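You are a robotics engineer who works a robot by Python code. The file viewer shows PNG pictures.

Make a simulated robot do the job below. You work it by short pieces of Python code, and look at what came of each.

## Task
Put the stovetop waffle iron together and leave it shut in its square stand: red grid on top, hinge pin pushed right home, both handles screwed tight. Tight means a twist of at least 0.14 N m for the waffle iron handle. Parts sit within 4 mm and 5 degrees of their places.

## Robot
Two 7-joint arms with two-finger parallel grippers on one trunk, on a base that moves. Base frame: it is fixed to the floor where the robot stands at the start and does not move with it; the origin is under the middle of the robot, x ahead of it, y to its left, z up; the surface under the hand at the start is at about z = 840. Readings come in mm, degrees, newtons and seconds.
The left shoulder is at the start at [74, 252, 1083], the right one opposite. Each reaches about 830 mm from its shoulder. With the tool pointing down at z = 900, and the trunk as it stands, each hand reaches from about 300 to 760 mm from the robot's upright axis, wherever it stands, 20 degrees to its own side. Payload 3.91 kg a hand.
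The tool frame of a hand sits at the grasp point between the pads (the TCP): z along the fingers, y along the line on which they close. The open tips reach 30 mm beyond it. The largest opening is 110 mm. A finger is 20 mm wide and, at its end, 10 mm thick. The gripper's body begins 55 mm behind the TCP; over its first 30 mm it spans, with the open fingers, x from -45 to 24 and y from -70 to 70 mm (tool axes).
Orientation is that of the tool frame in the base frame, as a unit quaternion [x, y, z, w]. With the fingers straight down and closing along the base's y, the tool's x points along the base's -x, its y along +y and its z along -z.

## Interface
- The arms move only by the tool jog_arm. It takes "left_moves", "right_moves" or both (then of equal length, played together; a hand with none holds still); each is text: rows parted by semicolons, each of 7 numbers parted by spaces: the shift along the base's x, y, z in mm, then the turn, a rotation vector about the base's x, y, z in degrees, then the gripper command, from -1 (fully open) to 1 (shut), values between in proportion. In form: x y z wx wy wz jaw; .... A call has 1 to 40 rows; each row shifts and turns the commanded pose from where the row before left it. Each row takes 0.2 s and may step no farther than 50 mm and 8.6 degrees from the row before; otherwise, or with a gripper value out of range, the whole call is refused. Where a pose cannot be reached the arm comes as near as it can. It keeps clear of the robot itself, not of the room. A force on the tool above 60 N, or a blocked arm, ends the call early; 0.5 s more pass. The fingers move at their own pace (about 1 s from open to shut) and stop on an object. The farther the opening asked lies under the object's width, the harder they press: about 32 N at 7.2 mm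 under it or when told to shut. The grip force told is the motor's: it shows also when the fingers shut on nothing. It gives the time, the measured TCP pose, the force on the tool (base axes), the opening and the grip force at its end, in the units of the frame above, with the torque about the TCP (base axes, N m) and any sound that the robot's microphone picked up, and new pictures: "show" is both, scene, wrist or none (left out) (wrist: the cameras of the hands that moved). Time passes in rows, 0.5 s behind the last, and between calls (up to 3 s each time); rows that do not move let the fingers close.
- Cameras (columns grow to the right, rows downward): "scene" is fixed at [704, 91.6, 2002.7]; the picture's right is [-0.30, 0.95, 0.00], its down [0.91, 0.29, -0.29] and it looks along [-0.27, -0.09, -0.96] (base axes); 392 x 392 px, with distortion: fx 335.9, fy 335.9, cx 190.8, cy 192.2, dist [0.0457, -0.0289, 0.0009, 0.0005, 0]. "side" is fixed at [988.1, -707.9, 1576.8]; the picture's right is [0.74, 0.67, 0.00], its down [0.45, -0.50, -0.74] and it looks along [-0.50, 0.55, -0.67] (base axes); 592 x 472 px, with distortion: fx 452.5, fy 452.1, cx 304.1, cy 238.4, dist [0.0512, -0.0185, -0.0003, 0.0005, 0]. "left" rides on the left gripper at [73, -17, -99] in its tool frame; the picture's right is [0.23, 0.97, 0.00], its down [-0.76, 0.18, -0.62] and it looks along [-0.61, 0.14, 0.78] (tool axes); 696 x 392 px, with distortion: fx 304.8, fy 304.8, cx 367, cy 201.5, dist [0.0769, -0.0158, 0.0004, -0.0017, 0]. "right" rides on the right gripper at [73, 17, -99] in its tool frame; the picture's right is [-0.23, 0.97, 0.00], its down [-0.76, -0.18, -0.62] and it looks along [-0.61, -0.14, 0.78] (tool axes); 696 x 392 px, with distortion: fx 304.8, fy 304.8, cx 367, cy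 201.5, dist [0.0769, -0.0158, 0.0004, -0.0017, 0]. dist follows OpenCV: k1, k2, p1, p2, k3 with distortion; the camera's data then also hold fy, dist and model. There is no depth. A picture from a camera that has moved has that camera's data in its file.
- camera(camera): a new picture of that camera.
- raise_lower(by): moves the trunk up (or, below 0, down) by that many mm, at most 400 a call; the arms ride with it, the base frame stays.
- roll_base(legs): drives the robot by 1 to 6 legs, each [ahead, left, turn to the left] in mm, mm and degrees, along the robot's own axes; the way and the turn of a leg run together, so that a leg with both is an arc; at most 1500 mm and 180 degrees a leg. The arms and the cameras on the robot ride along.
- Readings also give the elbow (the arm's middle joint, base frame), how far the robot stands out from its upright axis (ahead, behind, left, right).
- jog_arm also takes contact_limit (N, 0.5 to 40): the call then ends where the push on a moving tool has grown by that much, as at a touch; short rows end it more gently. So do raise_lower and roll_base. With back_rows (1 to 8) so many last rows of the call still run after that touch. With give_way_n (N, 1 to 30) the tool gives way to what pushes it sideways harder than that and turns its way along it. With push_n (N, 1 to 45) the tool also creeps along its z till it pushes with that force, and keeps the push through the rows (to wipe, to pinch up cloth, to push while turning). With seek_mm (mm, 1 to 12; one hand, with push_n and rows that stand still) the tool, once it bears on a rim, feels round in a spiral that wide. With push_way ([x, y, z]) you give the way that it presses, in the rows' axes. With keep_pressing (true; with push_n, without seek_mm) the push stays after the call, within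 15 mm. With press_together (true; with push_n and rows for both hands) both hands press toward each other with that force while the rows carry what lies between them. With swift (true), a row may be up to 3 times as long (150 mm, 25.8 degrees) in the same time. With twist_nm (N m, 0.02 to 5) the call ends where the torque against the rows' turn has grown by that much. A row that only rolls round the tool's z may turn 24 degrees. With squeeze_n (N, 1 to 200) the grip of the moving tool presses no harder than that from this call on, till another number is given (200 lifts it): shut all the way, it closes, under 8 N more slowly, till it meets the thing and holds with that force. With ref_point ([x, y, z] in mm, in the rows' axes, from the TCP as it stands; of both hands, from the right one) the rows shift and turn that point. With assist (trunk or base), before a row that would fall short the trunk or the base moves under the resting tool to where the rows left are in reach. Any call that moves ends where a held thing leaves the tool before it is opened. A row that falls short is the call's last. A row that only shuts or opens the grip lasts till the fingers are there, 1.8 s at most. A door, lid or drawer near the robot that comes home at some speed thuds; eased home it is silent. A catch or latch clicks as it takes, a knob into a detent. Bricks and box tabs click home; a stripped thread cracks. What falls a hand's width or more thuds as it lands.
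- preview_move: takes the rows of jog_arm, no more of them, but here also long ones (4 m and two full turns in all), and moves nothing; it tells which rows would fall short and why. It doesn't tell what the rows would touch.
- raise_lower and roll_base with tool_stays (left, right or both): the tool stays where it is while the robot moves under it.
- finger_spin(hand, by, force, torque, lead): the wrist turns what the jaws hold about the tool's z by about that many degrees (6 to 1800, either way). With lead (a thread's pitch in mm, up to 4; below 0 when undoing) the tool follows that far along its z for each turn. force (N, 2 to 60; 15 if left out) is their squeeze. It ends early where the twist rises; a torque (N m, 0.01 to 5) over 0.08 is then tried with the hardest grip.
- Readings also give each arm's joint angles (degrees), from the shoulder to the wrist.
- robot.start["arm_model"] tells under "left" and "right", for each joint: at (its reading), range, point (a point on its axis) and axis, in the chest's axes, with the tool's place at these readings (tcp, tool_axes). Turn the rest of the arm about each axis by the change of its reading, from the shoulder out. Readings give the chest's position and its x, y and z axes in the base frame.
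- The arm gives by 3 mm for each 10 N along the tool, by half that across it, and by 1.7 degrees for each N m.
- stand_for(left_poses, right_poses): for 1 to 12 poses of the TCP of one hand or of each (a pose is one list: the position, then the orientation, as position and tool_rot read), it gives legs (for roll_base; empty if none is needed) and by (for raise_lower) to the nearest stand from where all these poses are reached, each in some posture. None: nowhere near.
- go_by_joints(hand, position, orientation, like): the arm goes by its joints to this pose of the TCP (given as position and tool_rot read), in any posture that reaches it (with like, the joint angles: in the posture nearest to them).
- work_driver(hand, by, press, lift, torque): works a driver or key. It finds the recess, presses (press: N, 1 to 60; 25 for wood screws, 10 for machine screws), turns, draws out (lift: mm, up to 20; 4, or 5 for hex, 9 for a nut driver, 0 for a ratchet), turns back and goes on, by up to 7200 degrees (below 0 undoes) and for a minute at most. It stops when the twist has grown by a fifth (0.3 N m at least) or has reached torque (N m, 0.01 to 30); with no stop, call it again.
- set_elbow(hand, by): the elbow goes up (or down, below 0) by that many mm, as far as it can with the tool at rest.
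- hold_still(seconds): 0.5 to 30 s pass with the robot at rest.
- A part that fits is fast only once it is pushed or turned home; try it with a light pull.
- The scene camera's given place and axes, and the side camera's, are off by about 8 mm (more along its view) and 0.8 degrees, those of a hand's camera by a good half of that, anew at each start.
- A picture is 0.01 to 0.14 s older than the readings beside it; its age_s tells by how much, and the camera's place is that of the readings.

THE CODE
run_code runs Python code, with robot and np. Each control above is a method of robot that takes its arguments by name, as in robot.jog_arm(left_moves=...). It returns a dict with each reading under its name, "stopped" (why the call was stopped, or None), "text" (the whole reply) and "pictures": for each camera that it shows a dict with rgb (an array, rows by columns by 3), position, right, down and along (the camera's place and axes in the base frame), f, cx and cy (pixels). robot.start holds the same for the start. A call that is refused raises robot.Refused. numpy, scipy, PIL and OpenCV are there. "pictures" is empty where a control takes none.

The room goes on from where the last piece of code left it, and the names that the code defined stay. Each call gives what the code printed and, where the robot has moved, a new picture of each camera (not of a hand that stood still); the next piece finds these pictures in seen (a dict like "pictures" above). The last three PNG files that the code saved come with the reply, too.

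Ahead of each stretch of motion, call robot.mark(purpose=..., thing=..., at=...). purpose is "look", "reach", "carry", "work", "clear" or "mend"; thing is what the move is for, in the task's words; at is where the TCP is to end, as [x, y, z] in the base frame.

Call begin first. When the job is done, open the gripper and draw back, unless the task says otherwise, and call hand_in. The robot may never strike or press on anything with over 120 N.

Request:
begin()

```text
The code runs in /workdir/runs/start0.
clock: 0.0
left_position: [350.9, 103.0, 1176.6]
left_tool_rot: [0.0, 1.0, -0.001, 0.0]
left_ft_force: [-0.6, 0.3, -0.3]
left_torque: [0.01, 0.0, -0.03]
left_finger_gap: 109.8
left_grasp_force: 0.0
left_joint angles: [144.8, 26.1, -63.4, 108.2, -54.7, 115.2, -84.4]
left_elbow: [353.3, 372.6, 1219.6]
right_position: [472.8, -288.3, 1159.7]
right_tool_rot: [0.0, 1.0, 0.0, 0.0]
right_ft_force: [-0.3, -0.5, 0.4]
right_torque: [0.04, 0.02, -0.01]
right_finger_gap: 110.0
right_grasp_force: 0.2
right_joint angles: [3.2, 139.2, 47.4, 93.7, 132.6, -93.9, 36.9]
right_elbow: [217.3, -452.4, 1311.0]
trunk travel left (down, up): [-346.0, 168.0]
robot x, y, heading: [3.3, 2.8, 0.1]
stands out: [525.0, 307.0, 446.0, 534.0]
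chest position: [56.8, 0.1, 1092.6]
chest axes: [[0.8574, 0.0, -0.5146], [0.0, 1.0, 0.0], [0.5146, 0.0, 0.8574]]
at 0 s; pictures: scene, right, left, side
```

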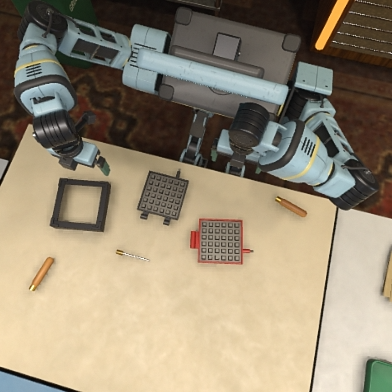

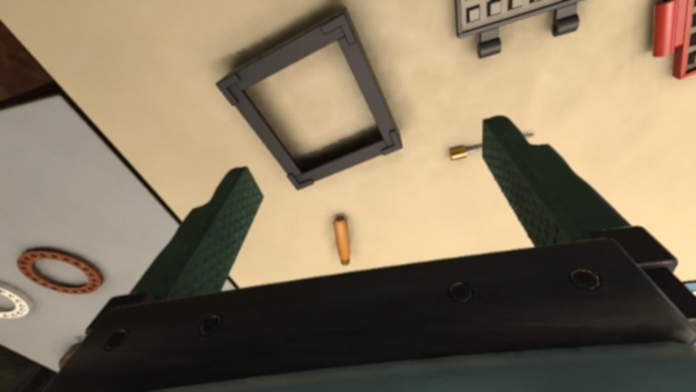

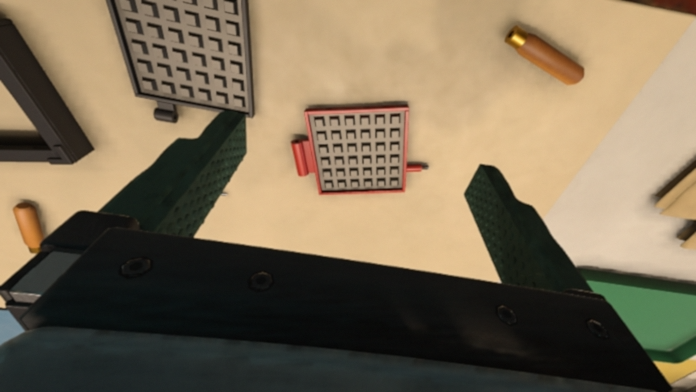

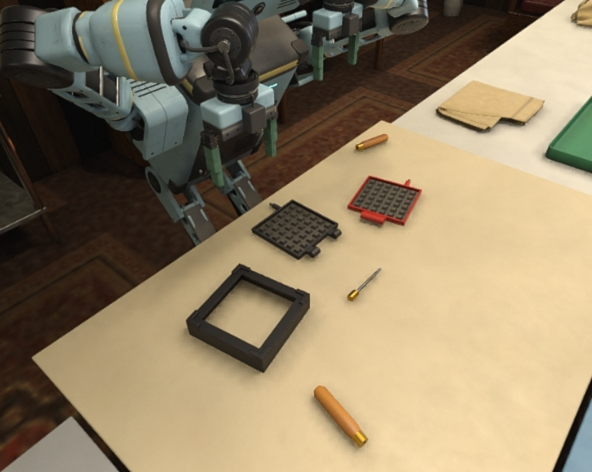

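```python
import cv2, os
from PIL import Image
print(robot.start.keys())
P=robot.start['pictures']
for k,v in P.items():
    print(k,{a:(b if a!='rgb' else b.shape) for a,b in v.items()})
def crop(p,x0,y0,x1,y1,s,name):
    im=p['rgb'][y0:y1,x0:x1]
    im=cv2.resize(im,None,fx=s,fy=s,interpolation=cv2.INTER_CUBIC)
    Image.fromarray(im).save(name)
crop(P['side'],170,150,440,390,5,'a.png')
crop(P['left'],90,0,450,220,4,'b.png')
crop(P['right'],200,0,696,280,3,'c.png')
print(robot.start['arm_model'])
print(os.getcwd(), os.listdir('.'))
```

```text
dict_keys(['stopped', 'text', 'clock', 'left_position', 'left_tool_rot', 'left_ft_force', 'left_torque', 'left_finger_gap', 'left_grasp_force', 'left_joint angles', 'left_elbow', 'right_position', 'right_tool_rot', 'right_ft_force', 'right_torque', 'right_finger_gap', 'right_grasp_force', 'right_joint angles', 'right_elbow', 'trunk travel left (down, up)', 'robot x, y, heading', 'stands out', 'chest position', 'chest axes', 'pictures', 'arm_model'])
scene {'position': array([ 704. ,   91.6, 2002.7]), 'right': array([-0.3013,  0.9535,  0.    ]), 'down': array([ 0.9138,  0.2887, -0.2855]), 'along': array([-0.2723, -0.086 , -0.9584]), 'f': 335.9, 'cx': 190.8, 'cy': 192.2, 'fy': 335.9, 'dist': array([ 0.0457, -0.0289,  0.0009,  0.0005,  0.    ]), 'model': 'radial', 'age_s': 0.079, 'rgb': (392, 392, 3)}
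right {'position': array([ 400.6, -270.8, 1258.5]), 'right': array([0.2261, 0.9741, 0.0015]), 'down': array([ 0.7609, -0.1777,  0.624 ]), 'along': array([ 0.6082, -0.14  , -0.7813]), 'f': 304.8, 'cx': 367.0, 'cy': 201.5, 'fy': 304.8, 'dist': array([ 0.0769, -0.0158,  0.0004, -0.0017,  0.    ]), 'model': 'radial', 'age_s': 0.065, 'rgb': (392, 696, 3)}
left {'position': array([ 276.5,   85.2, 1275. ]), 'right': array([-0.2288,  0.9735, -0.0019]), 'down': array([0.761 , 0.18  , 0.6233]), 'along': array([ 0.6071,  0.1412, -0.7819]), 'f': 304.8, 'cx': 367.0, 'cy': 201.5, 'fy': 304.8, 'dist': array([ 0.0769, -0.0158,  0.0004, -0.0017,  0.    ]), 'model': 'radial', 'age_s': 0.071, 'rgb': (392, 696, 3)}
side {'position': array([ 988.1, -707.9, 1576.8]), 'right': array([0.7384, 0.6744, 0.    ]), 'down': array([ 0.4529, -0.4958, -0.741 ]), 'along': array([-0.4997,  0.5471, -0.6715]), 'f': 452.5, 'cx': 304.1, 'cy': 238.4, 'fy': 452.1, 'dist': array([ 0.0512, -0.0185, -0.0003,  0.0005,  0.    ]), 'model': 'radial', 'age_s': 0.086, 'rgb': (472, 592, 3)}
{'left': {'at': [144.78, 26.11, -63.41, 108.23, -54.73, 115.16, -84.43], 'range': [[-66.0, 170.0], [-23.0, 147.0], [-147.0, 147.0], [2.0, 144.0], [-164.0, 164.0], [-115.0, 115.0], [-172.0, 172.0]], 'point': [[20.0, 182.0, 0.0], [20.0, 252.0, 0.0], [71.7, 295.9, 73.2], [188.2, 374.4, 261.5], [172.8, 290.9, 319.4], [111.4, 102.8, 386.5], [139.7, 102.7, 339.3]], 'axis': [[0.0, -1.0, 0.0], [-0.817, 0.0, 0.5767], [-0.5178, -0.4401, -0.7336], [0.8441, -0.402, -0.3547], [0.2938, 0.9003, -0.321], [0.8536, -0.096, 0.5121], [-0.5143, 0.0014, 0.8576]], 'slides': [False, False, False, False, False, False, False], 'tcp': [209.1, 102.5, 223.5], 'tool_axes': [[-0.8576, -0.0011, -0.5143], [-0.0002, 1.0, -0.0018], [0.5143, -0.0014, -0.8576]]}, 'right':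 {'at': [3.22, 139.16, 47.45, 93.72, 132.57, -93.86, 36.86], 'range': [[-66.0, 170.0], [-23.0, 147.0], [-147.0, 147.0], [2.0, 144.0], [-164.0, 164.0], [-115.0, 115.0], [-172.0, 172.0]], 'point': [[20.0, -182.0, 0.0], [20.0, -252.0, 0.0], [15.8, -317.3, 75.4], [25.3, -452.9, 266.9], [89.1, -412.6, 336.7], [224.8, -287.5, 434.6], [253.1, -287.5, 387.5]], 'axis': [[0.0, -1.0, 0.0], [-0.9984, 0.0, -0.0562], [-0.0425, -0.654, 0.7553], [-0.7604, 0.5116, 0.4001], [0.6495, 0.5986, 0.4689], [0.5141, -0.8001, 0.3092], [0.5153, -0.0001, -0.857]], 'slides': [False, False, False, False, False, False, False], 'tcp': [322.7, -287.6, 271.8], 'tool_axes': [[-0.857, -0.0001, -0.5153], [0.0, 1.0, -0.0001], [0.5153, -0.0001, -0.857]]}}
/workdir/runs/start0 ['now.json', '.link', '.new', 'a.png', '.mark', 'c.png', '.shown', 'printed.txt', 'pics', 'b.png']
at 0 s; pictures: a.png, b.png, c.png
```

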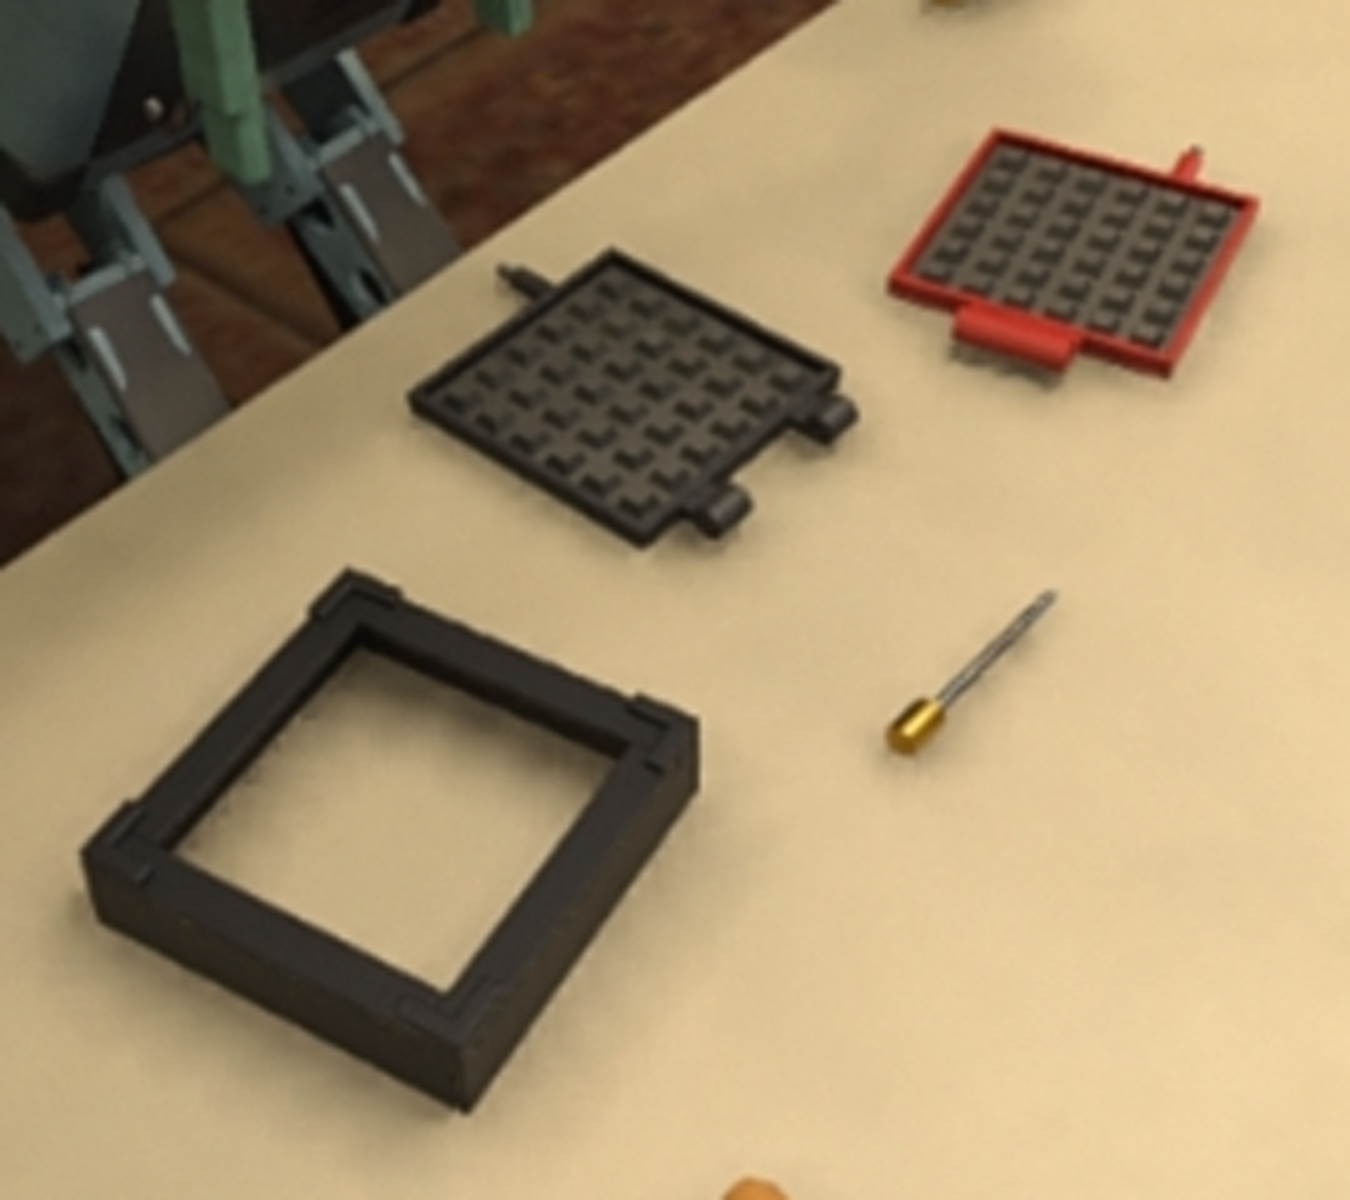

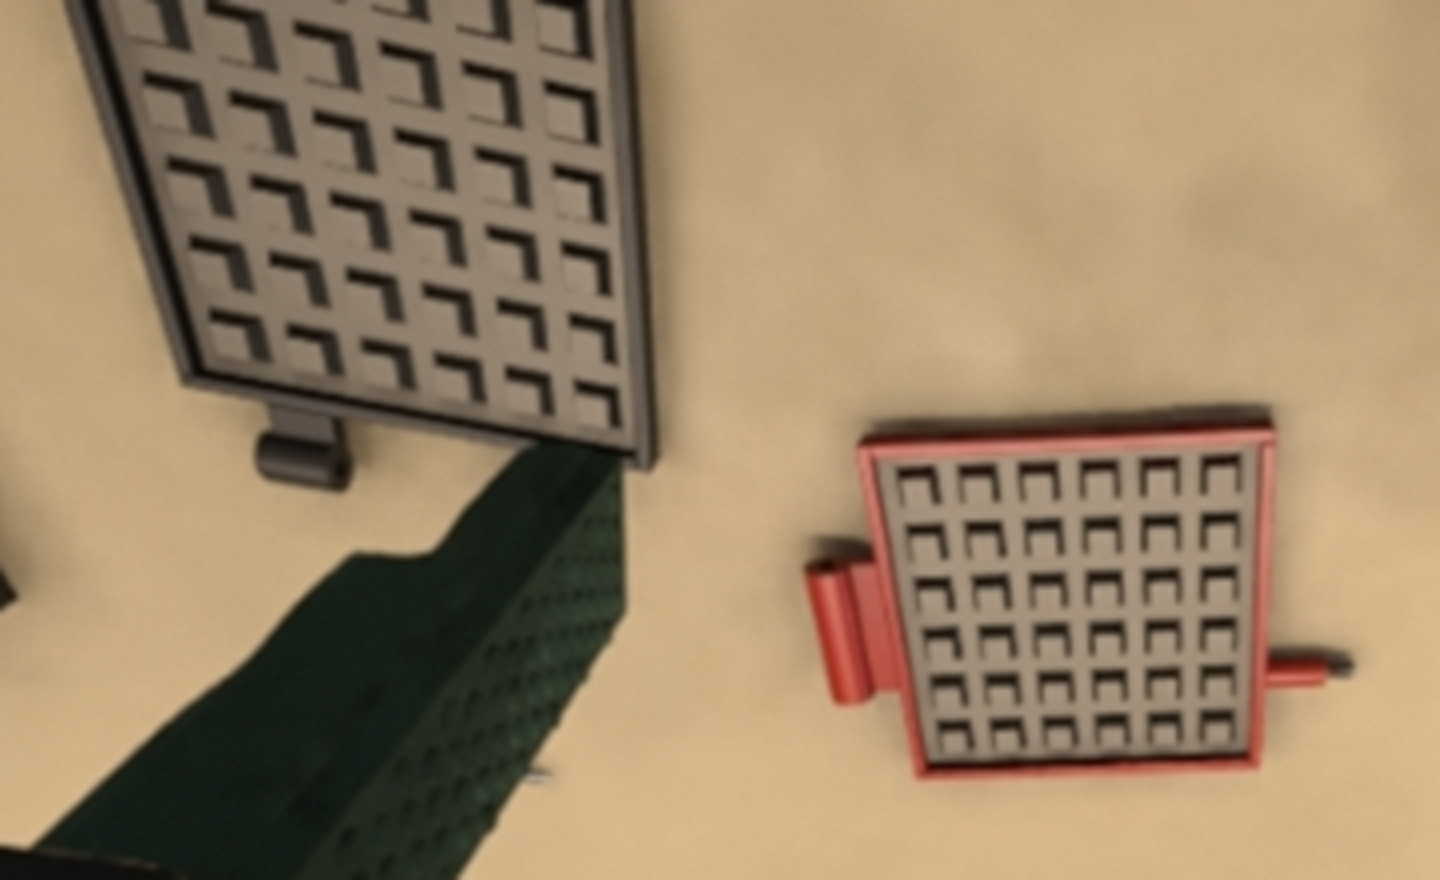

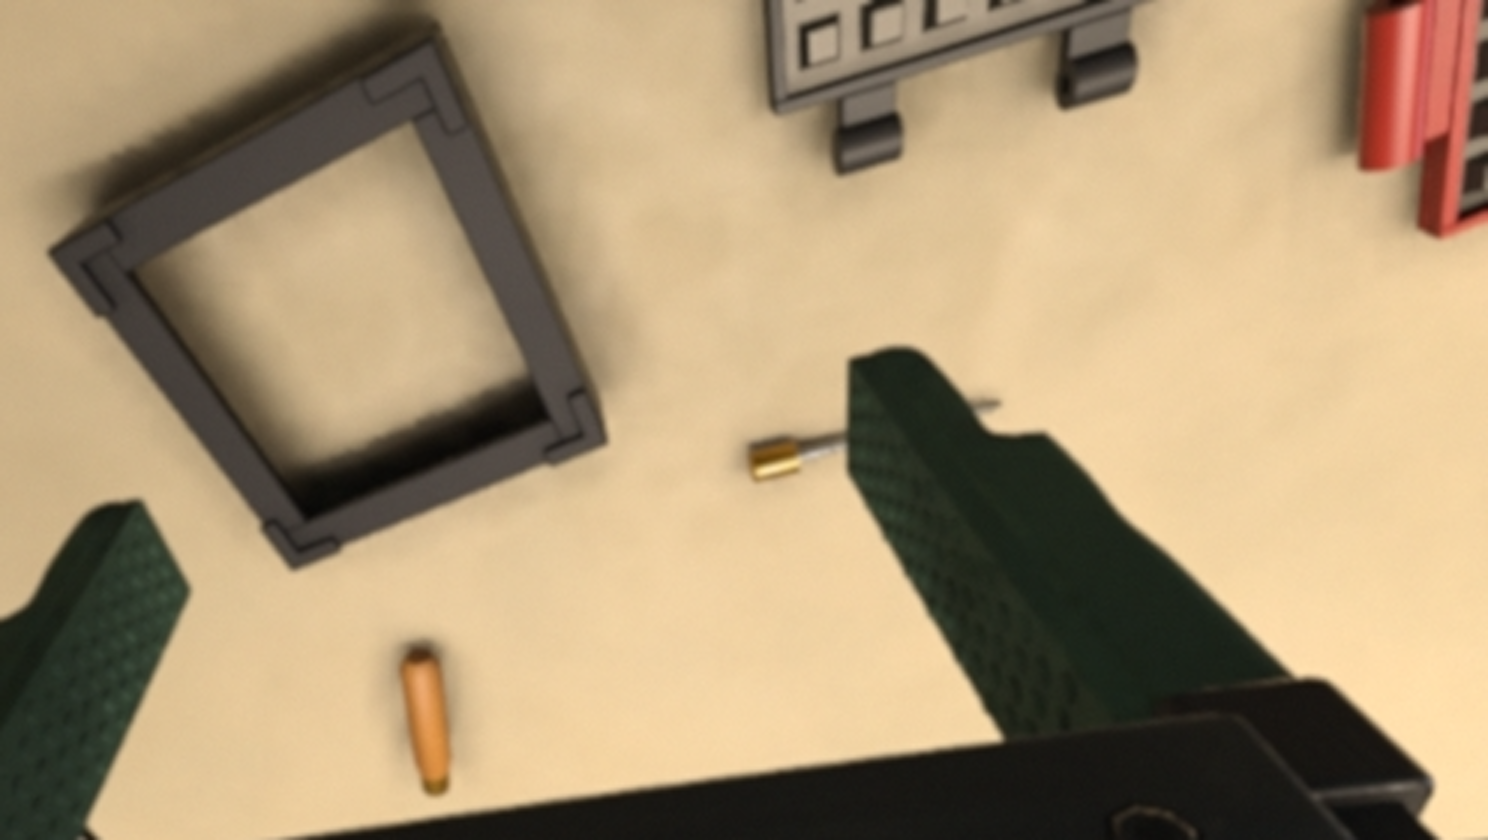

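```python
from scipy.spatial.transform import Rotation as Rot
from scipy.optimize import least_squares
np.set_printoptions(precision=2,suppress=True,linewidth=150)
def snap(cam,n=6):
    ps=[robot.camera(camera=cam)['pictures'][cam] for i in range(n)]
    p=dict(ps[-1]); p['rgb']=np.mean([q['rgb'].astype(float) for q in ps],0).round().astype(np.uint8)
    return p
def Rm(p): return np.array([p['right'],p['down'],p['along']],float)
def K(p): return np.array([[p['f'],0,p['cx']],[0,p.get('fy',p['f']),p['cy']],[0,0,1]])
def ray(p,uv):
    x=cv2.undistortPointsIter(np.array([[uv]],float),K(p),np.array(p['dist'],float),None,None,(3,50,1e-10))[0,0] if hasattr(cv2,'undistortPointsIter') else cv2.undistortPoints(np.array([[uv]],float),K(p),np.array(p['dist'],float))[0,0]
    d=Rm(p).T@np.array([x[0],x[1],1]); return d/np.linalg.norm(d)
def onz(p,uv,z):
    d=ray(p,uv);o=np.array(p['position'],float); return o+d*(z-o[2])/d[2]
def proj(p,X):
    X=np.array(X,float); c=(X-p['position'])@Rm(p).T
    x=c[...,0]/c[...,2];y=c[...,1]/c[...,2];k1,k2,p1,p2,k3=p['dist'];r=x*x+y*y
    g=1+k1*r+k2*r*r+k3*r**3
    xd=x*g+2*p1*x*y+p2*(r+2*x*x); yd=y*g+p1*(r+2*y*y)+2*p2*x*y
    return np.stack([p['f']*xd+p['cx'],p.get('fy',p['f'])*yd+p['cy']],-1)
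def tri(obs):
    A=np.zeros((3,3));b=np.zeros(3)
    for p,uv in obs:
        d=ray(p,uv);M=np.eye(3)-np.outer(d,d);A+=M;b+=M@p['position']
    X=np.linalg.solve(A,b); return X,[np.round(proj(p,X)-uv,1) for p,uv in obs]
def crop(p,x0,y0,x1,y1,s,name,gamma=1,lines=None,pts=None,tick=10):
    im=p['rgb'][y0:y1,x0:x1]
    im=(255*(im/255.)**gamma).astype(np.uint8)
    im=cv2.resize(im,None,fx=s,fy=s,interpolation=cv2.INTER_CUBIC)
    f=lambda q:(int(round(((q[0]-x0+.5)*s-.5)*16)),int(round(((q[1]-y0+.5)*s-.5)*16)))
    for x in range((x0//tick+1)*tick,x1,tick):
        u=int((x-x0+.5)*s); cv2.line(im,(u,0),(u,8),(0,0,255),1); cv2.putText(im,str(x),(u-12,20),0,0.4,(0,0,255),1)
        for y in range((y0//tick+1)*tick,y1,tick):
            cv2.circle(im,(u,int((y-y0+.5)*s)),1,(0,120,255),-1)
    for y in range((y0//tick+1)*tick,y1,tick):
        u=int((y-y0+.5)*s); cv2.line(im,(0,u),(8,u),(0,0,255),1); cv2.putText(im,str(y),(10,u+4),0,0.4,(0,0,255),1)
    for L in (lines or []):
        L=np.array(L,float)
        L=np.concatenate([np.linspace(a,b,8) for a,b in zip(L[:-1],L[1:])])
        q=proj(p,L)
        if np.abs(q).max()>5000: continue
        for a,b in zip(q[:-1],q[1:]): cv2.line(im,f(a),f(b),(0,255,0),1,cv2.LINE_AA,4)
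    for X in (pts if pts is not None else []):
        cv2.circle(im,f(proj(p,X)),48,(255,0,255),1,cv2.LINE_AA,4)
    Image.fromarray(im).save(name)
S0={c:snap(c,8) for c in ['scene','side','left','right']}
for c in S0: print(S0[c]['position'],S0[c]['along'])
crop(S0['scene'],40,160,270,280,6,'a.png',0.7)
crop(S0['left'],280,90,440,205,9,'b.png',0.8)
crop(S0['side'],175,255,325,380,9,'c.png',0.6)
```

```text
[ 704.    91.6 2002.7] [-0.27 -0.09 -0.96]
[ 988.1 -707.9 1576.8] [-0.5   0.55 -0.67]
[ 276.5   85.2 1275. ] [ 0.61  0.14 -0.78]
[ 400.6 -270.8 1258.5] [ 0.61 -0.14 -0.78]
at 0 s; pictures: a.png, b.png, c.png
```

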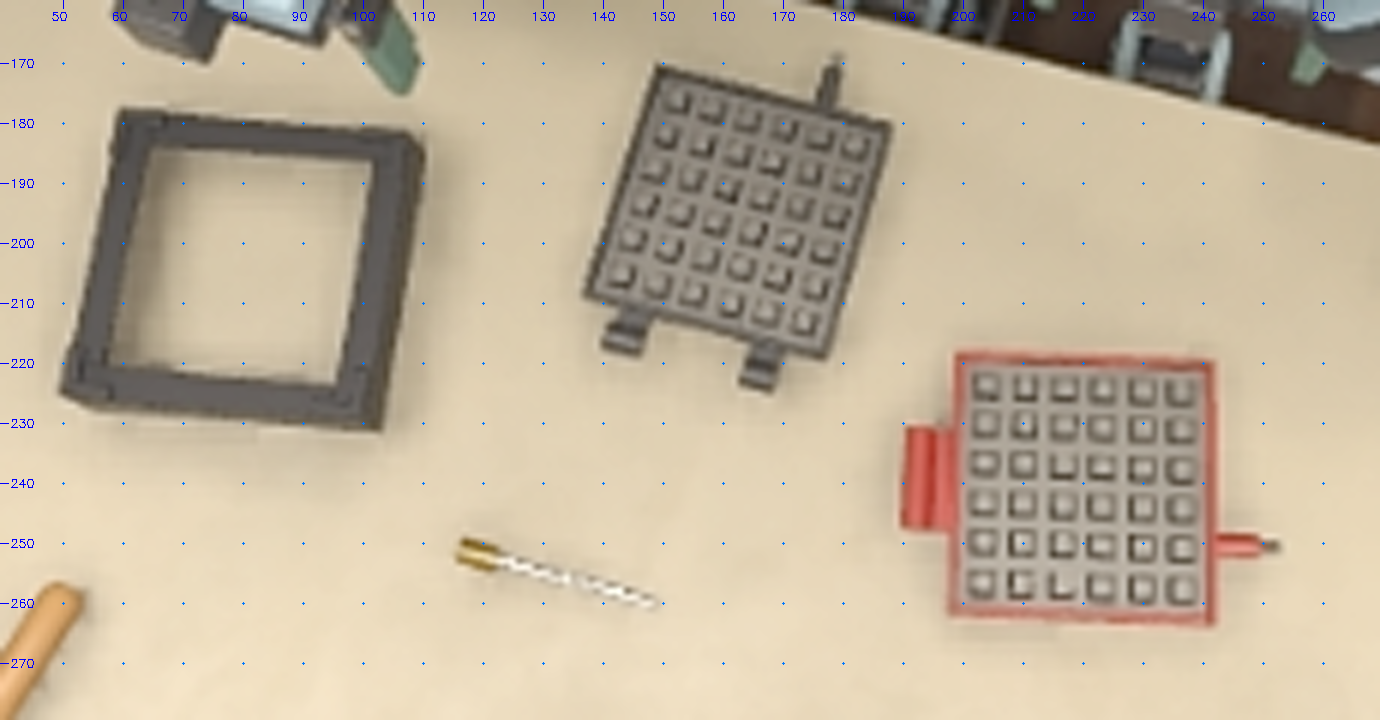

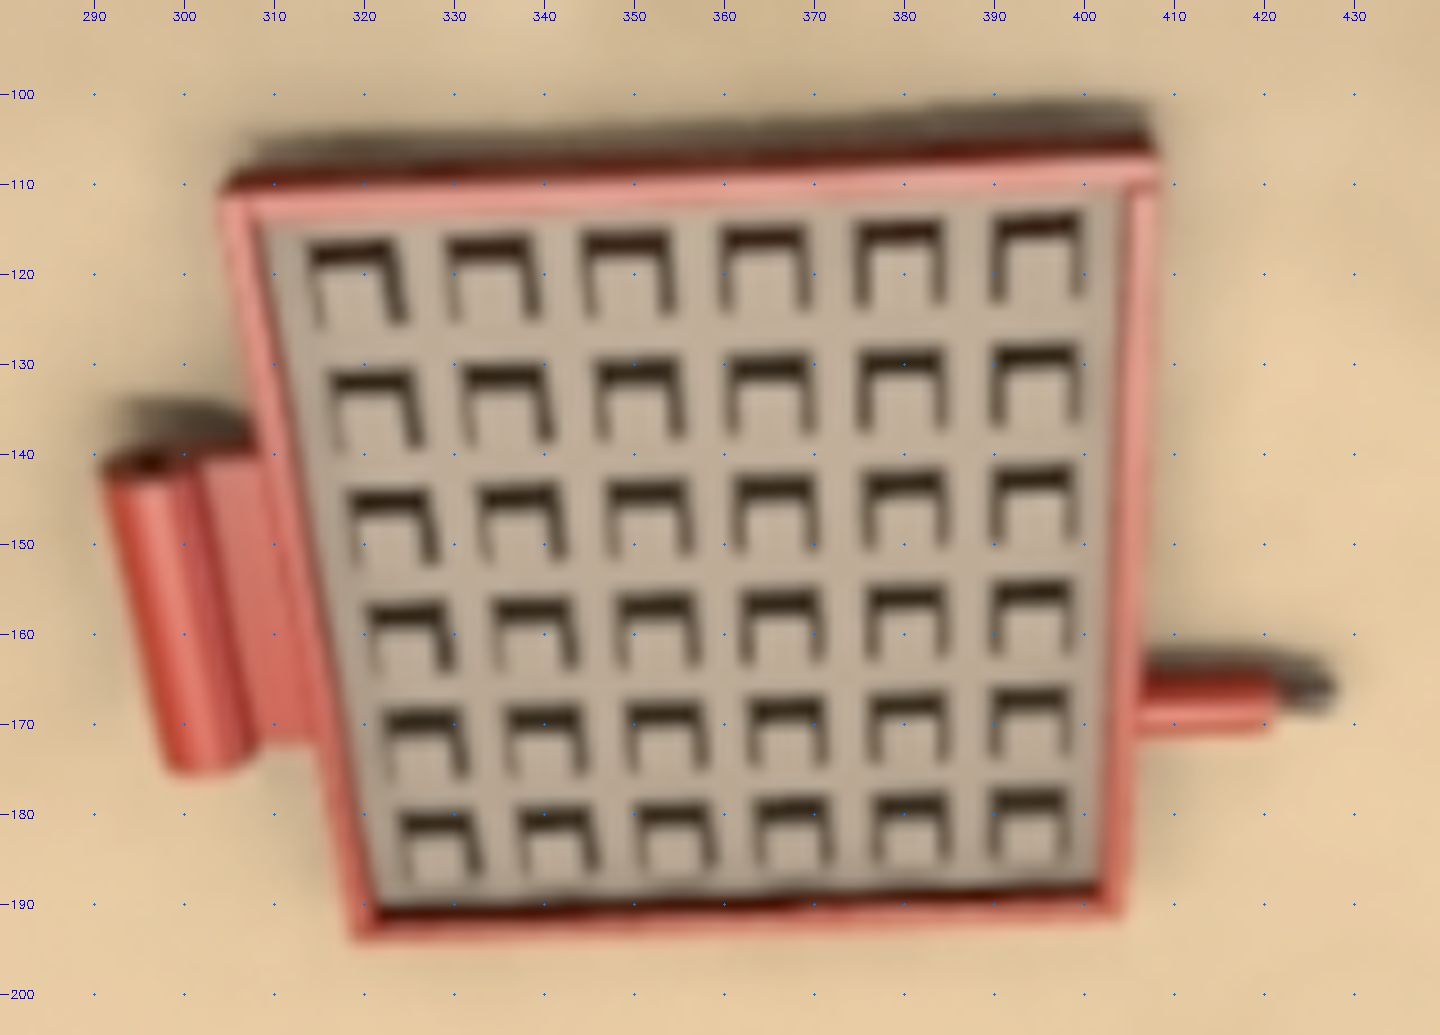

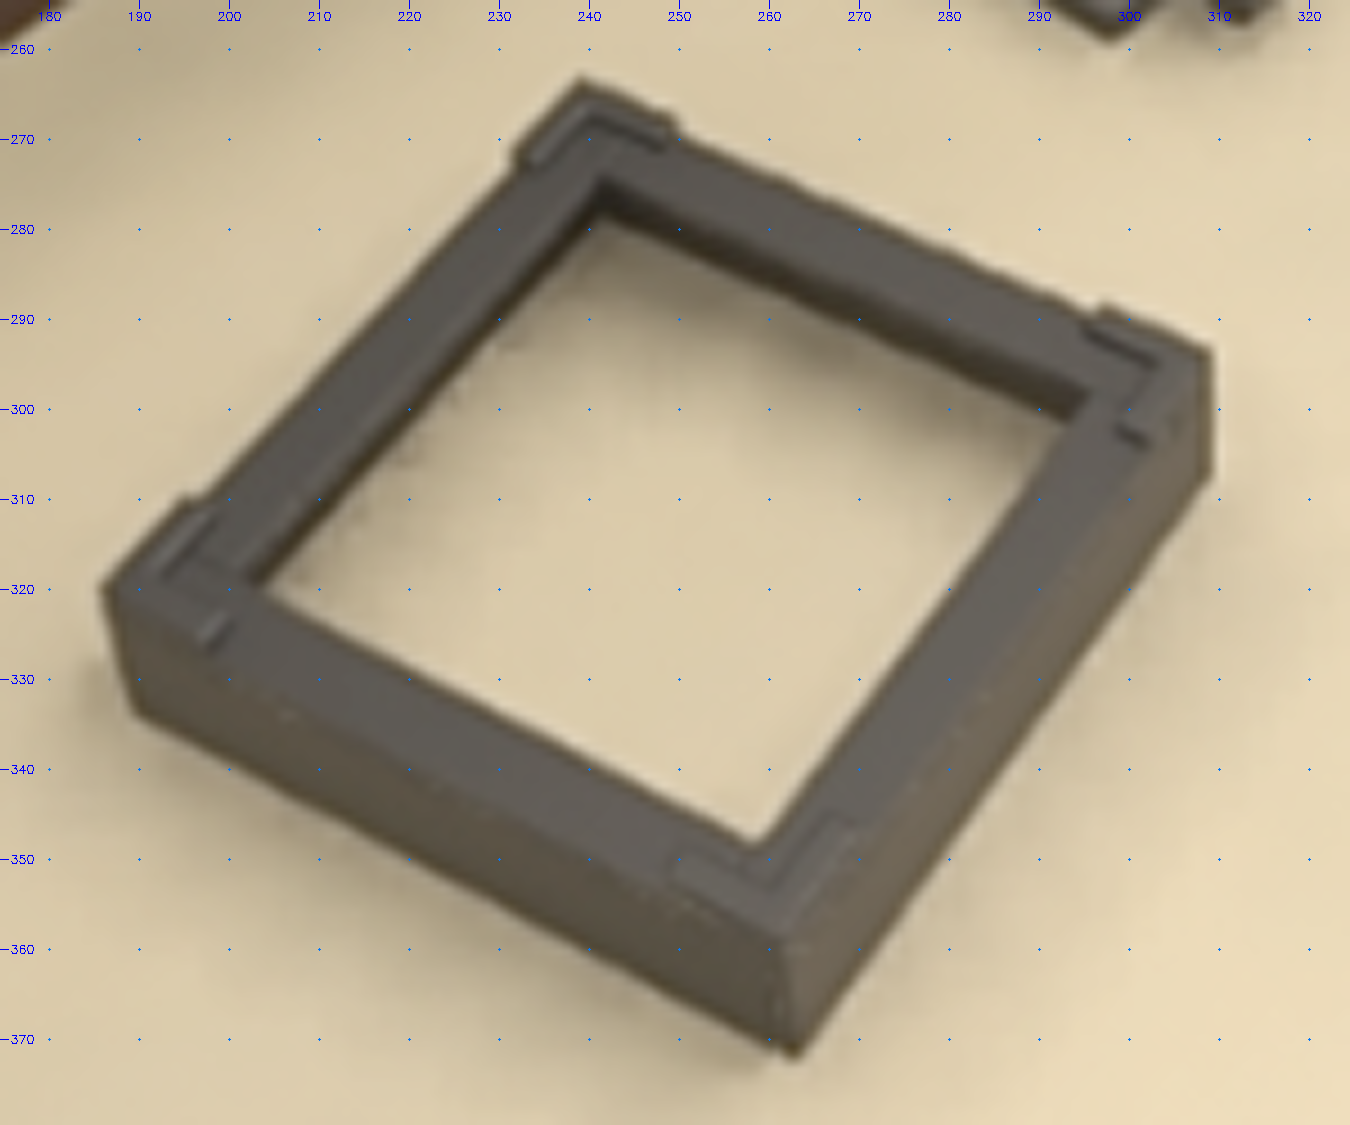

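```python
crop(S0['side'],245,168,430,266,8,'a.png',0.6)
crop(S0['right'],210,0,410,195,7,'b.png',0.6)
crop(S0['right'],440,0,696,170,6,'c.png',0.7)
```

```text
at 0 s; pictures: a.png, b.png, c.png
```

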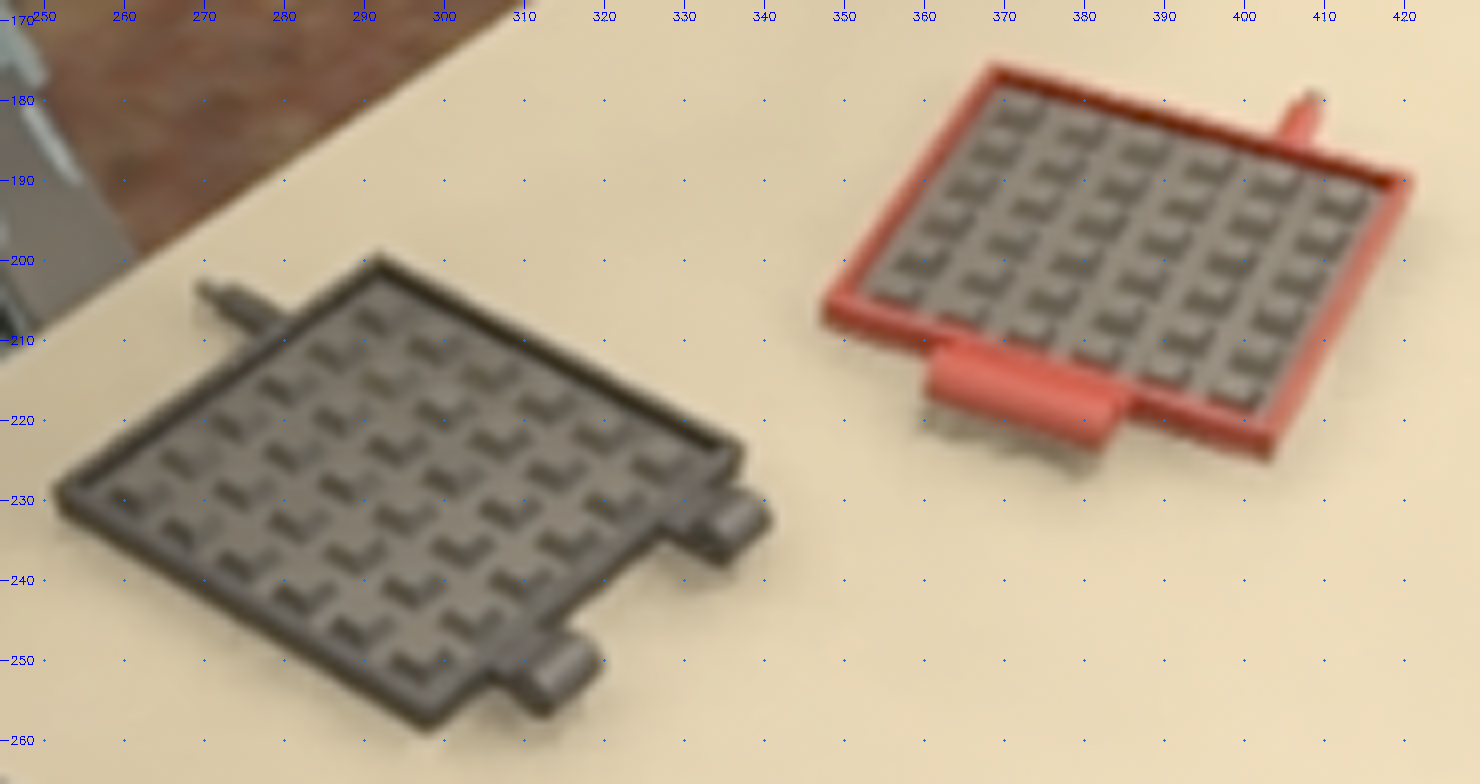

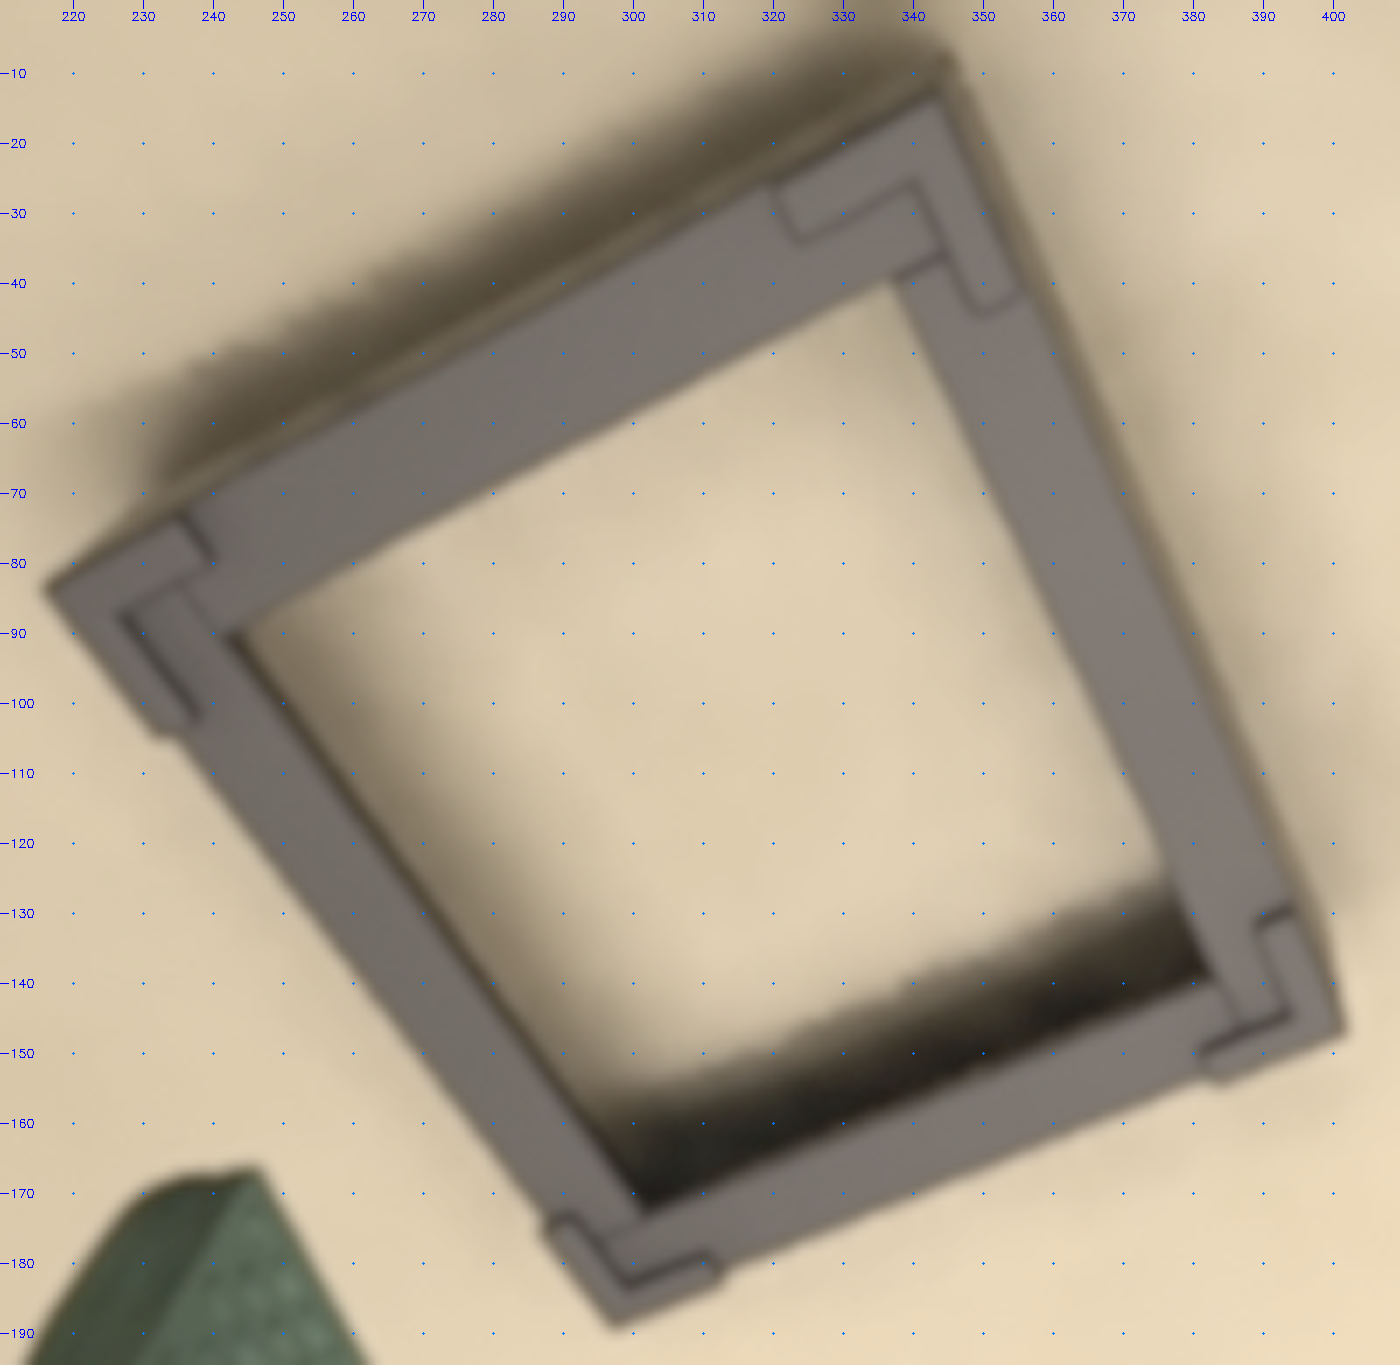

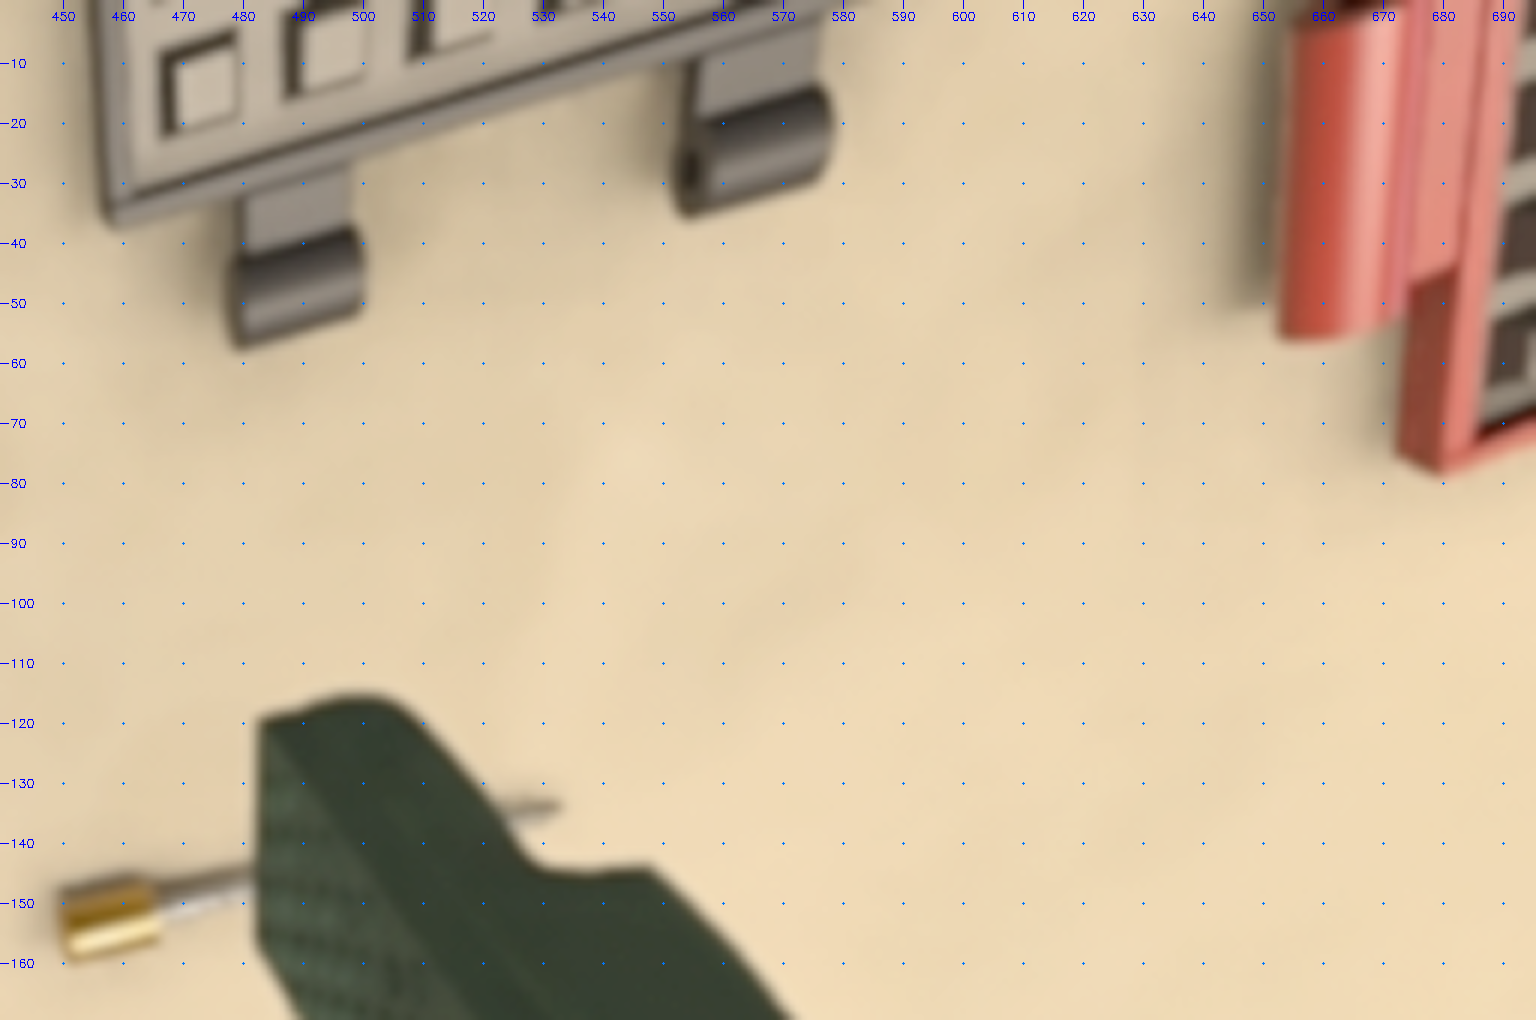

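```python
crop(S0['side'],300,260,400,455,7,'a.png',0.8)
crop(S0['left'],490,15,600,95,10,'b.png',0.8)
crop(S0['left'],0,0,270,260,5,'c.png',0.6)
```

```text
at 0 s; pictures: a.png, b.png, c.png
```

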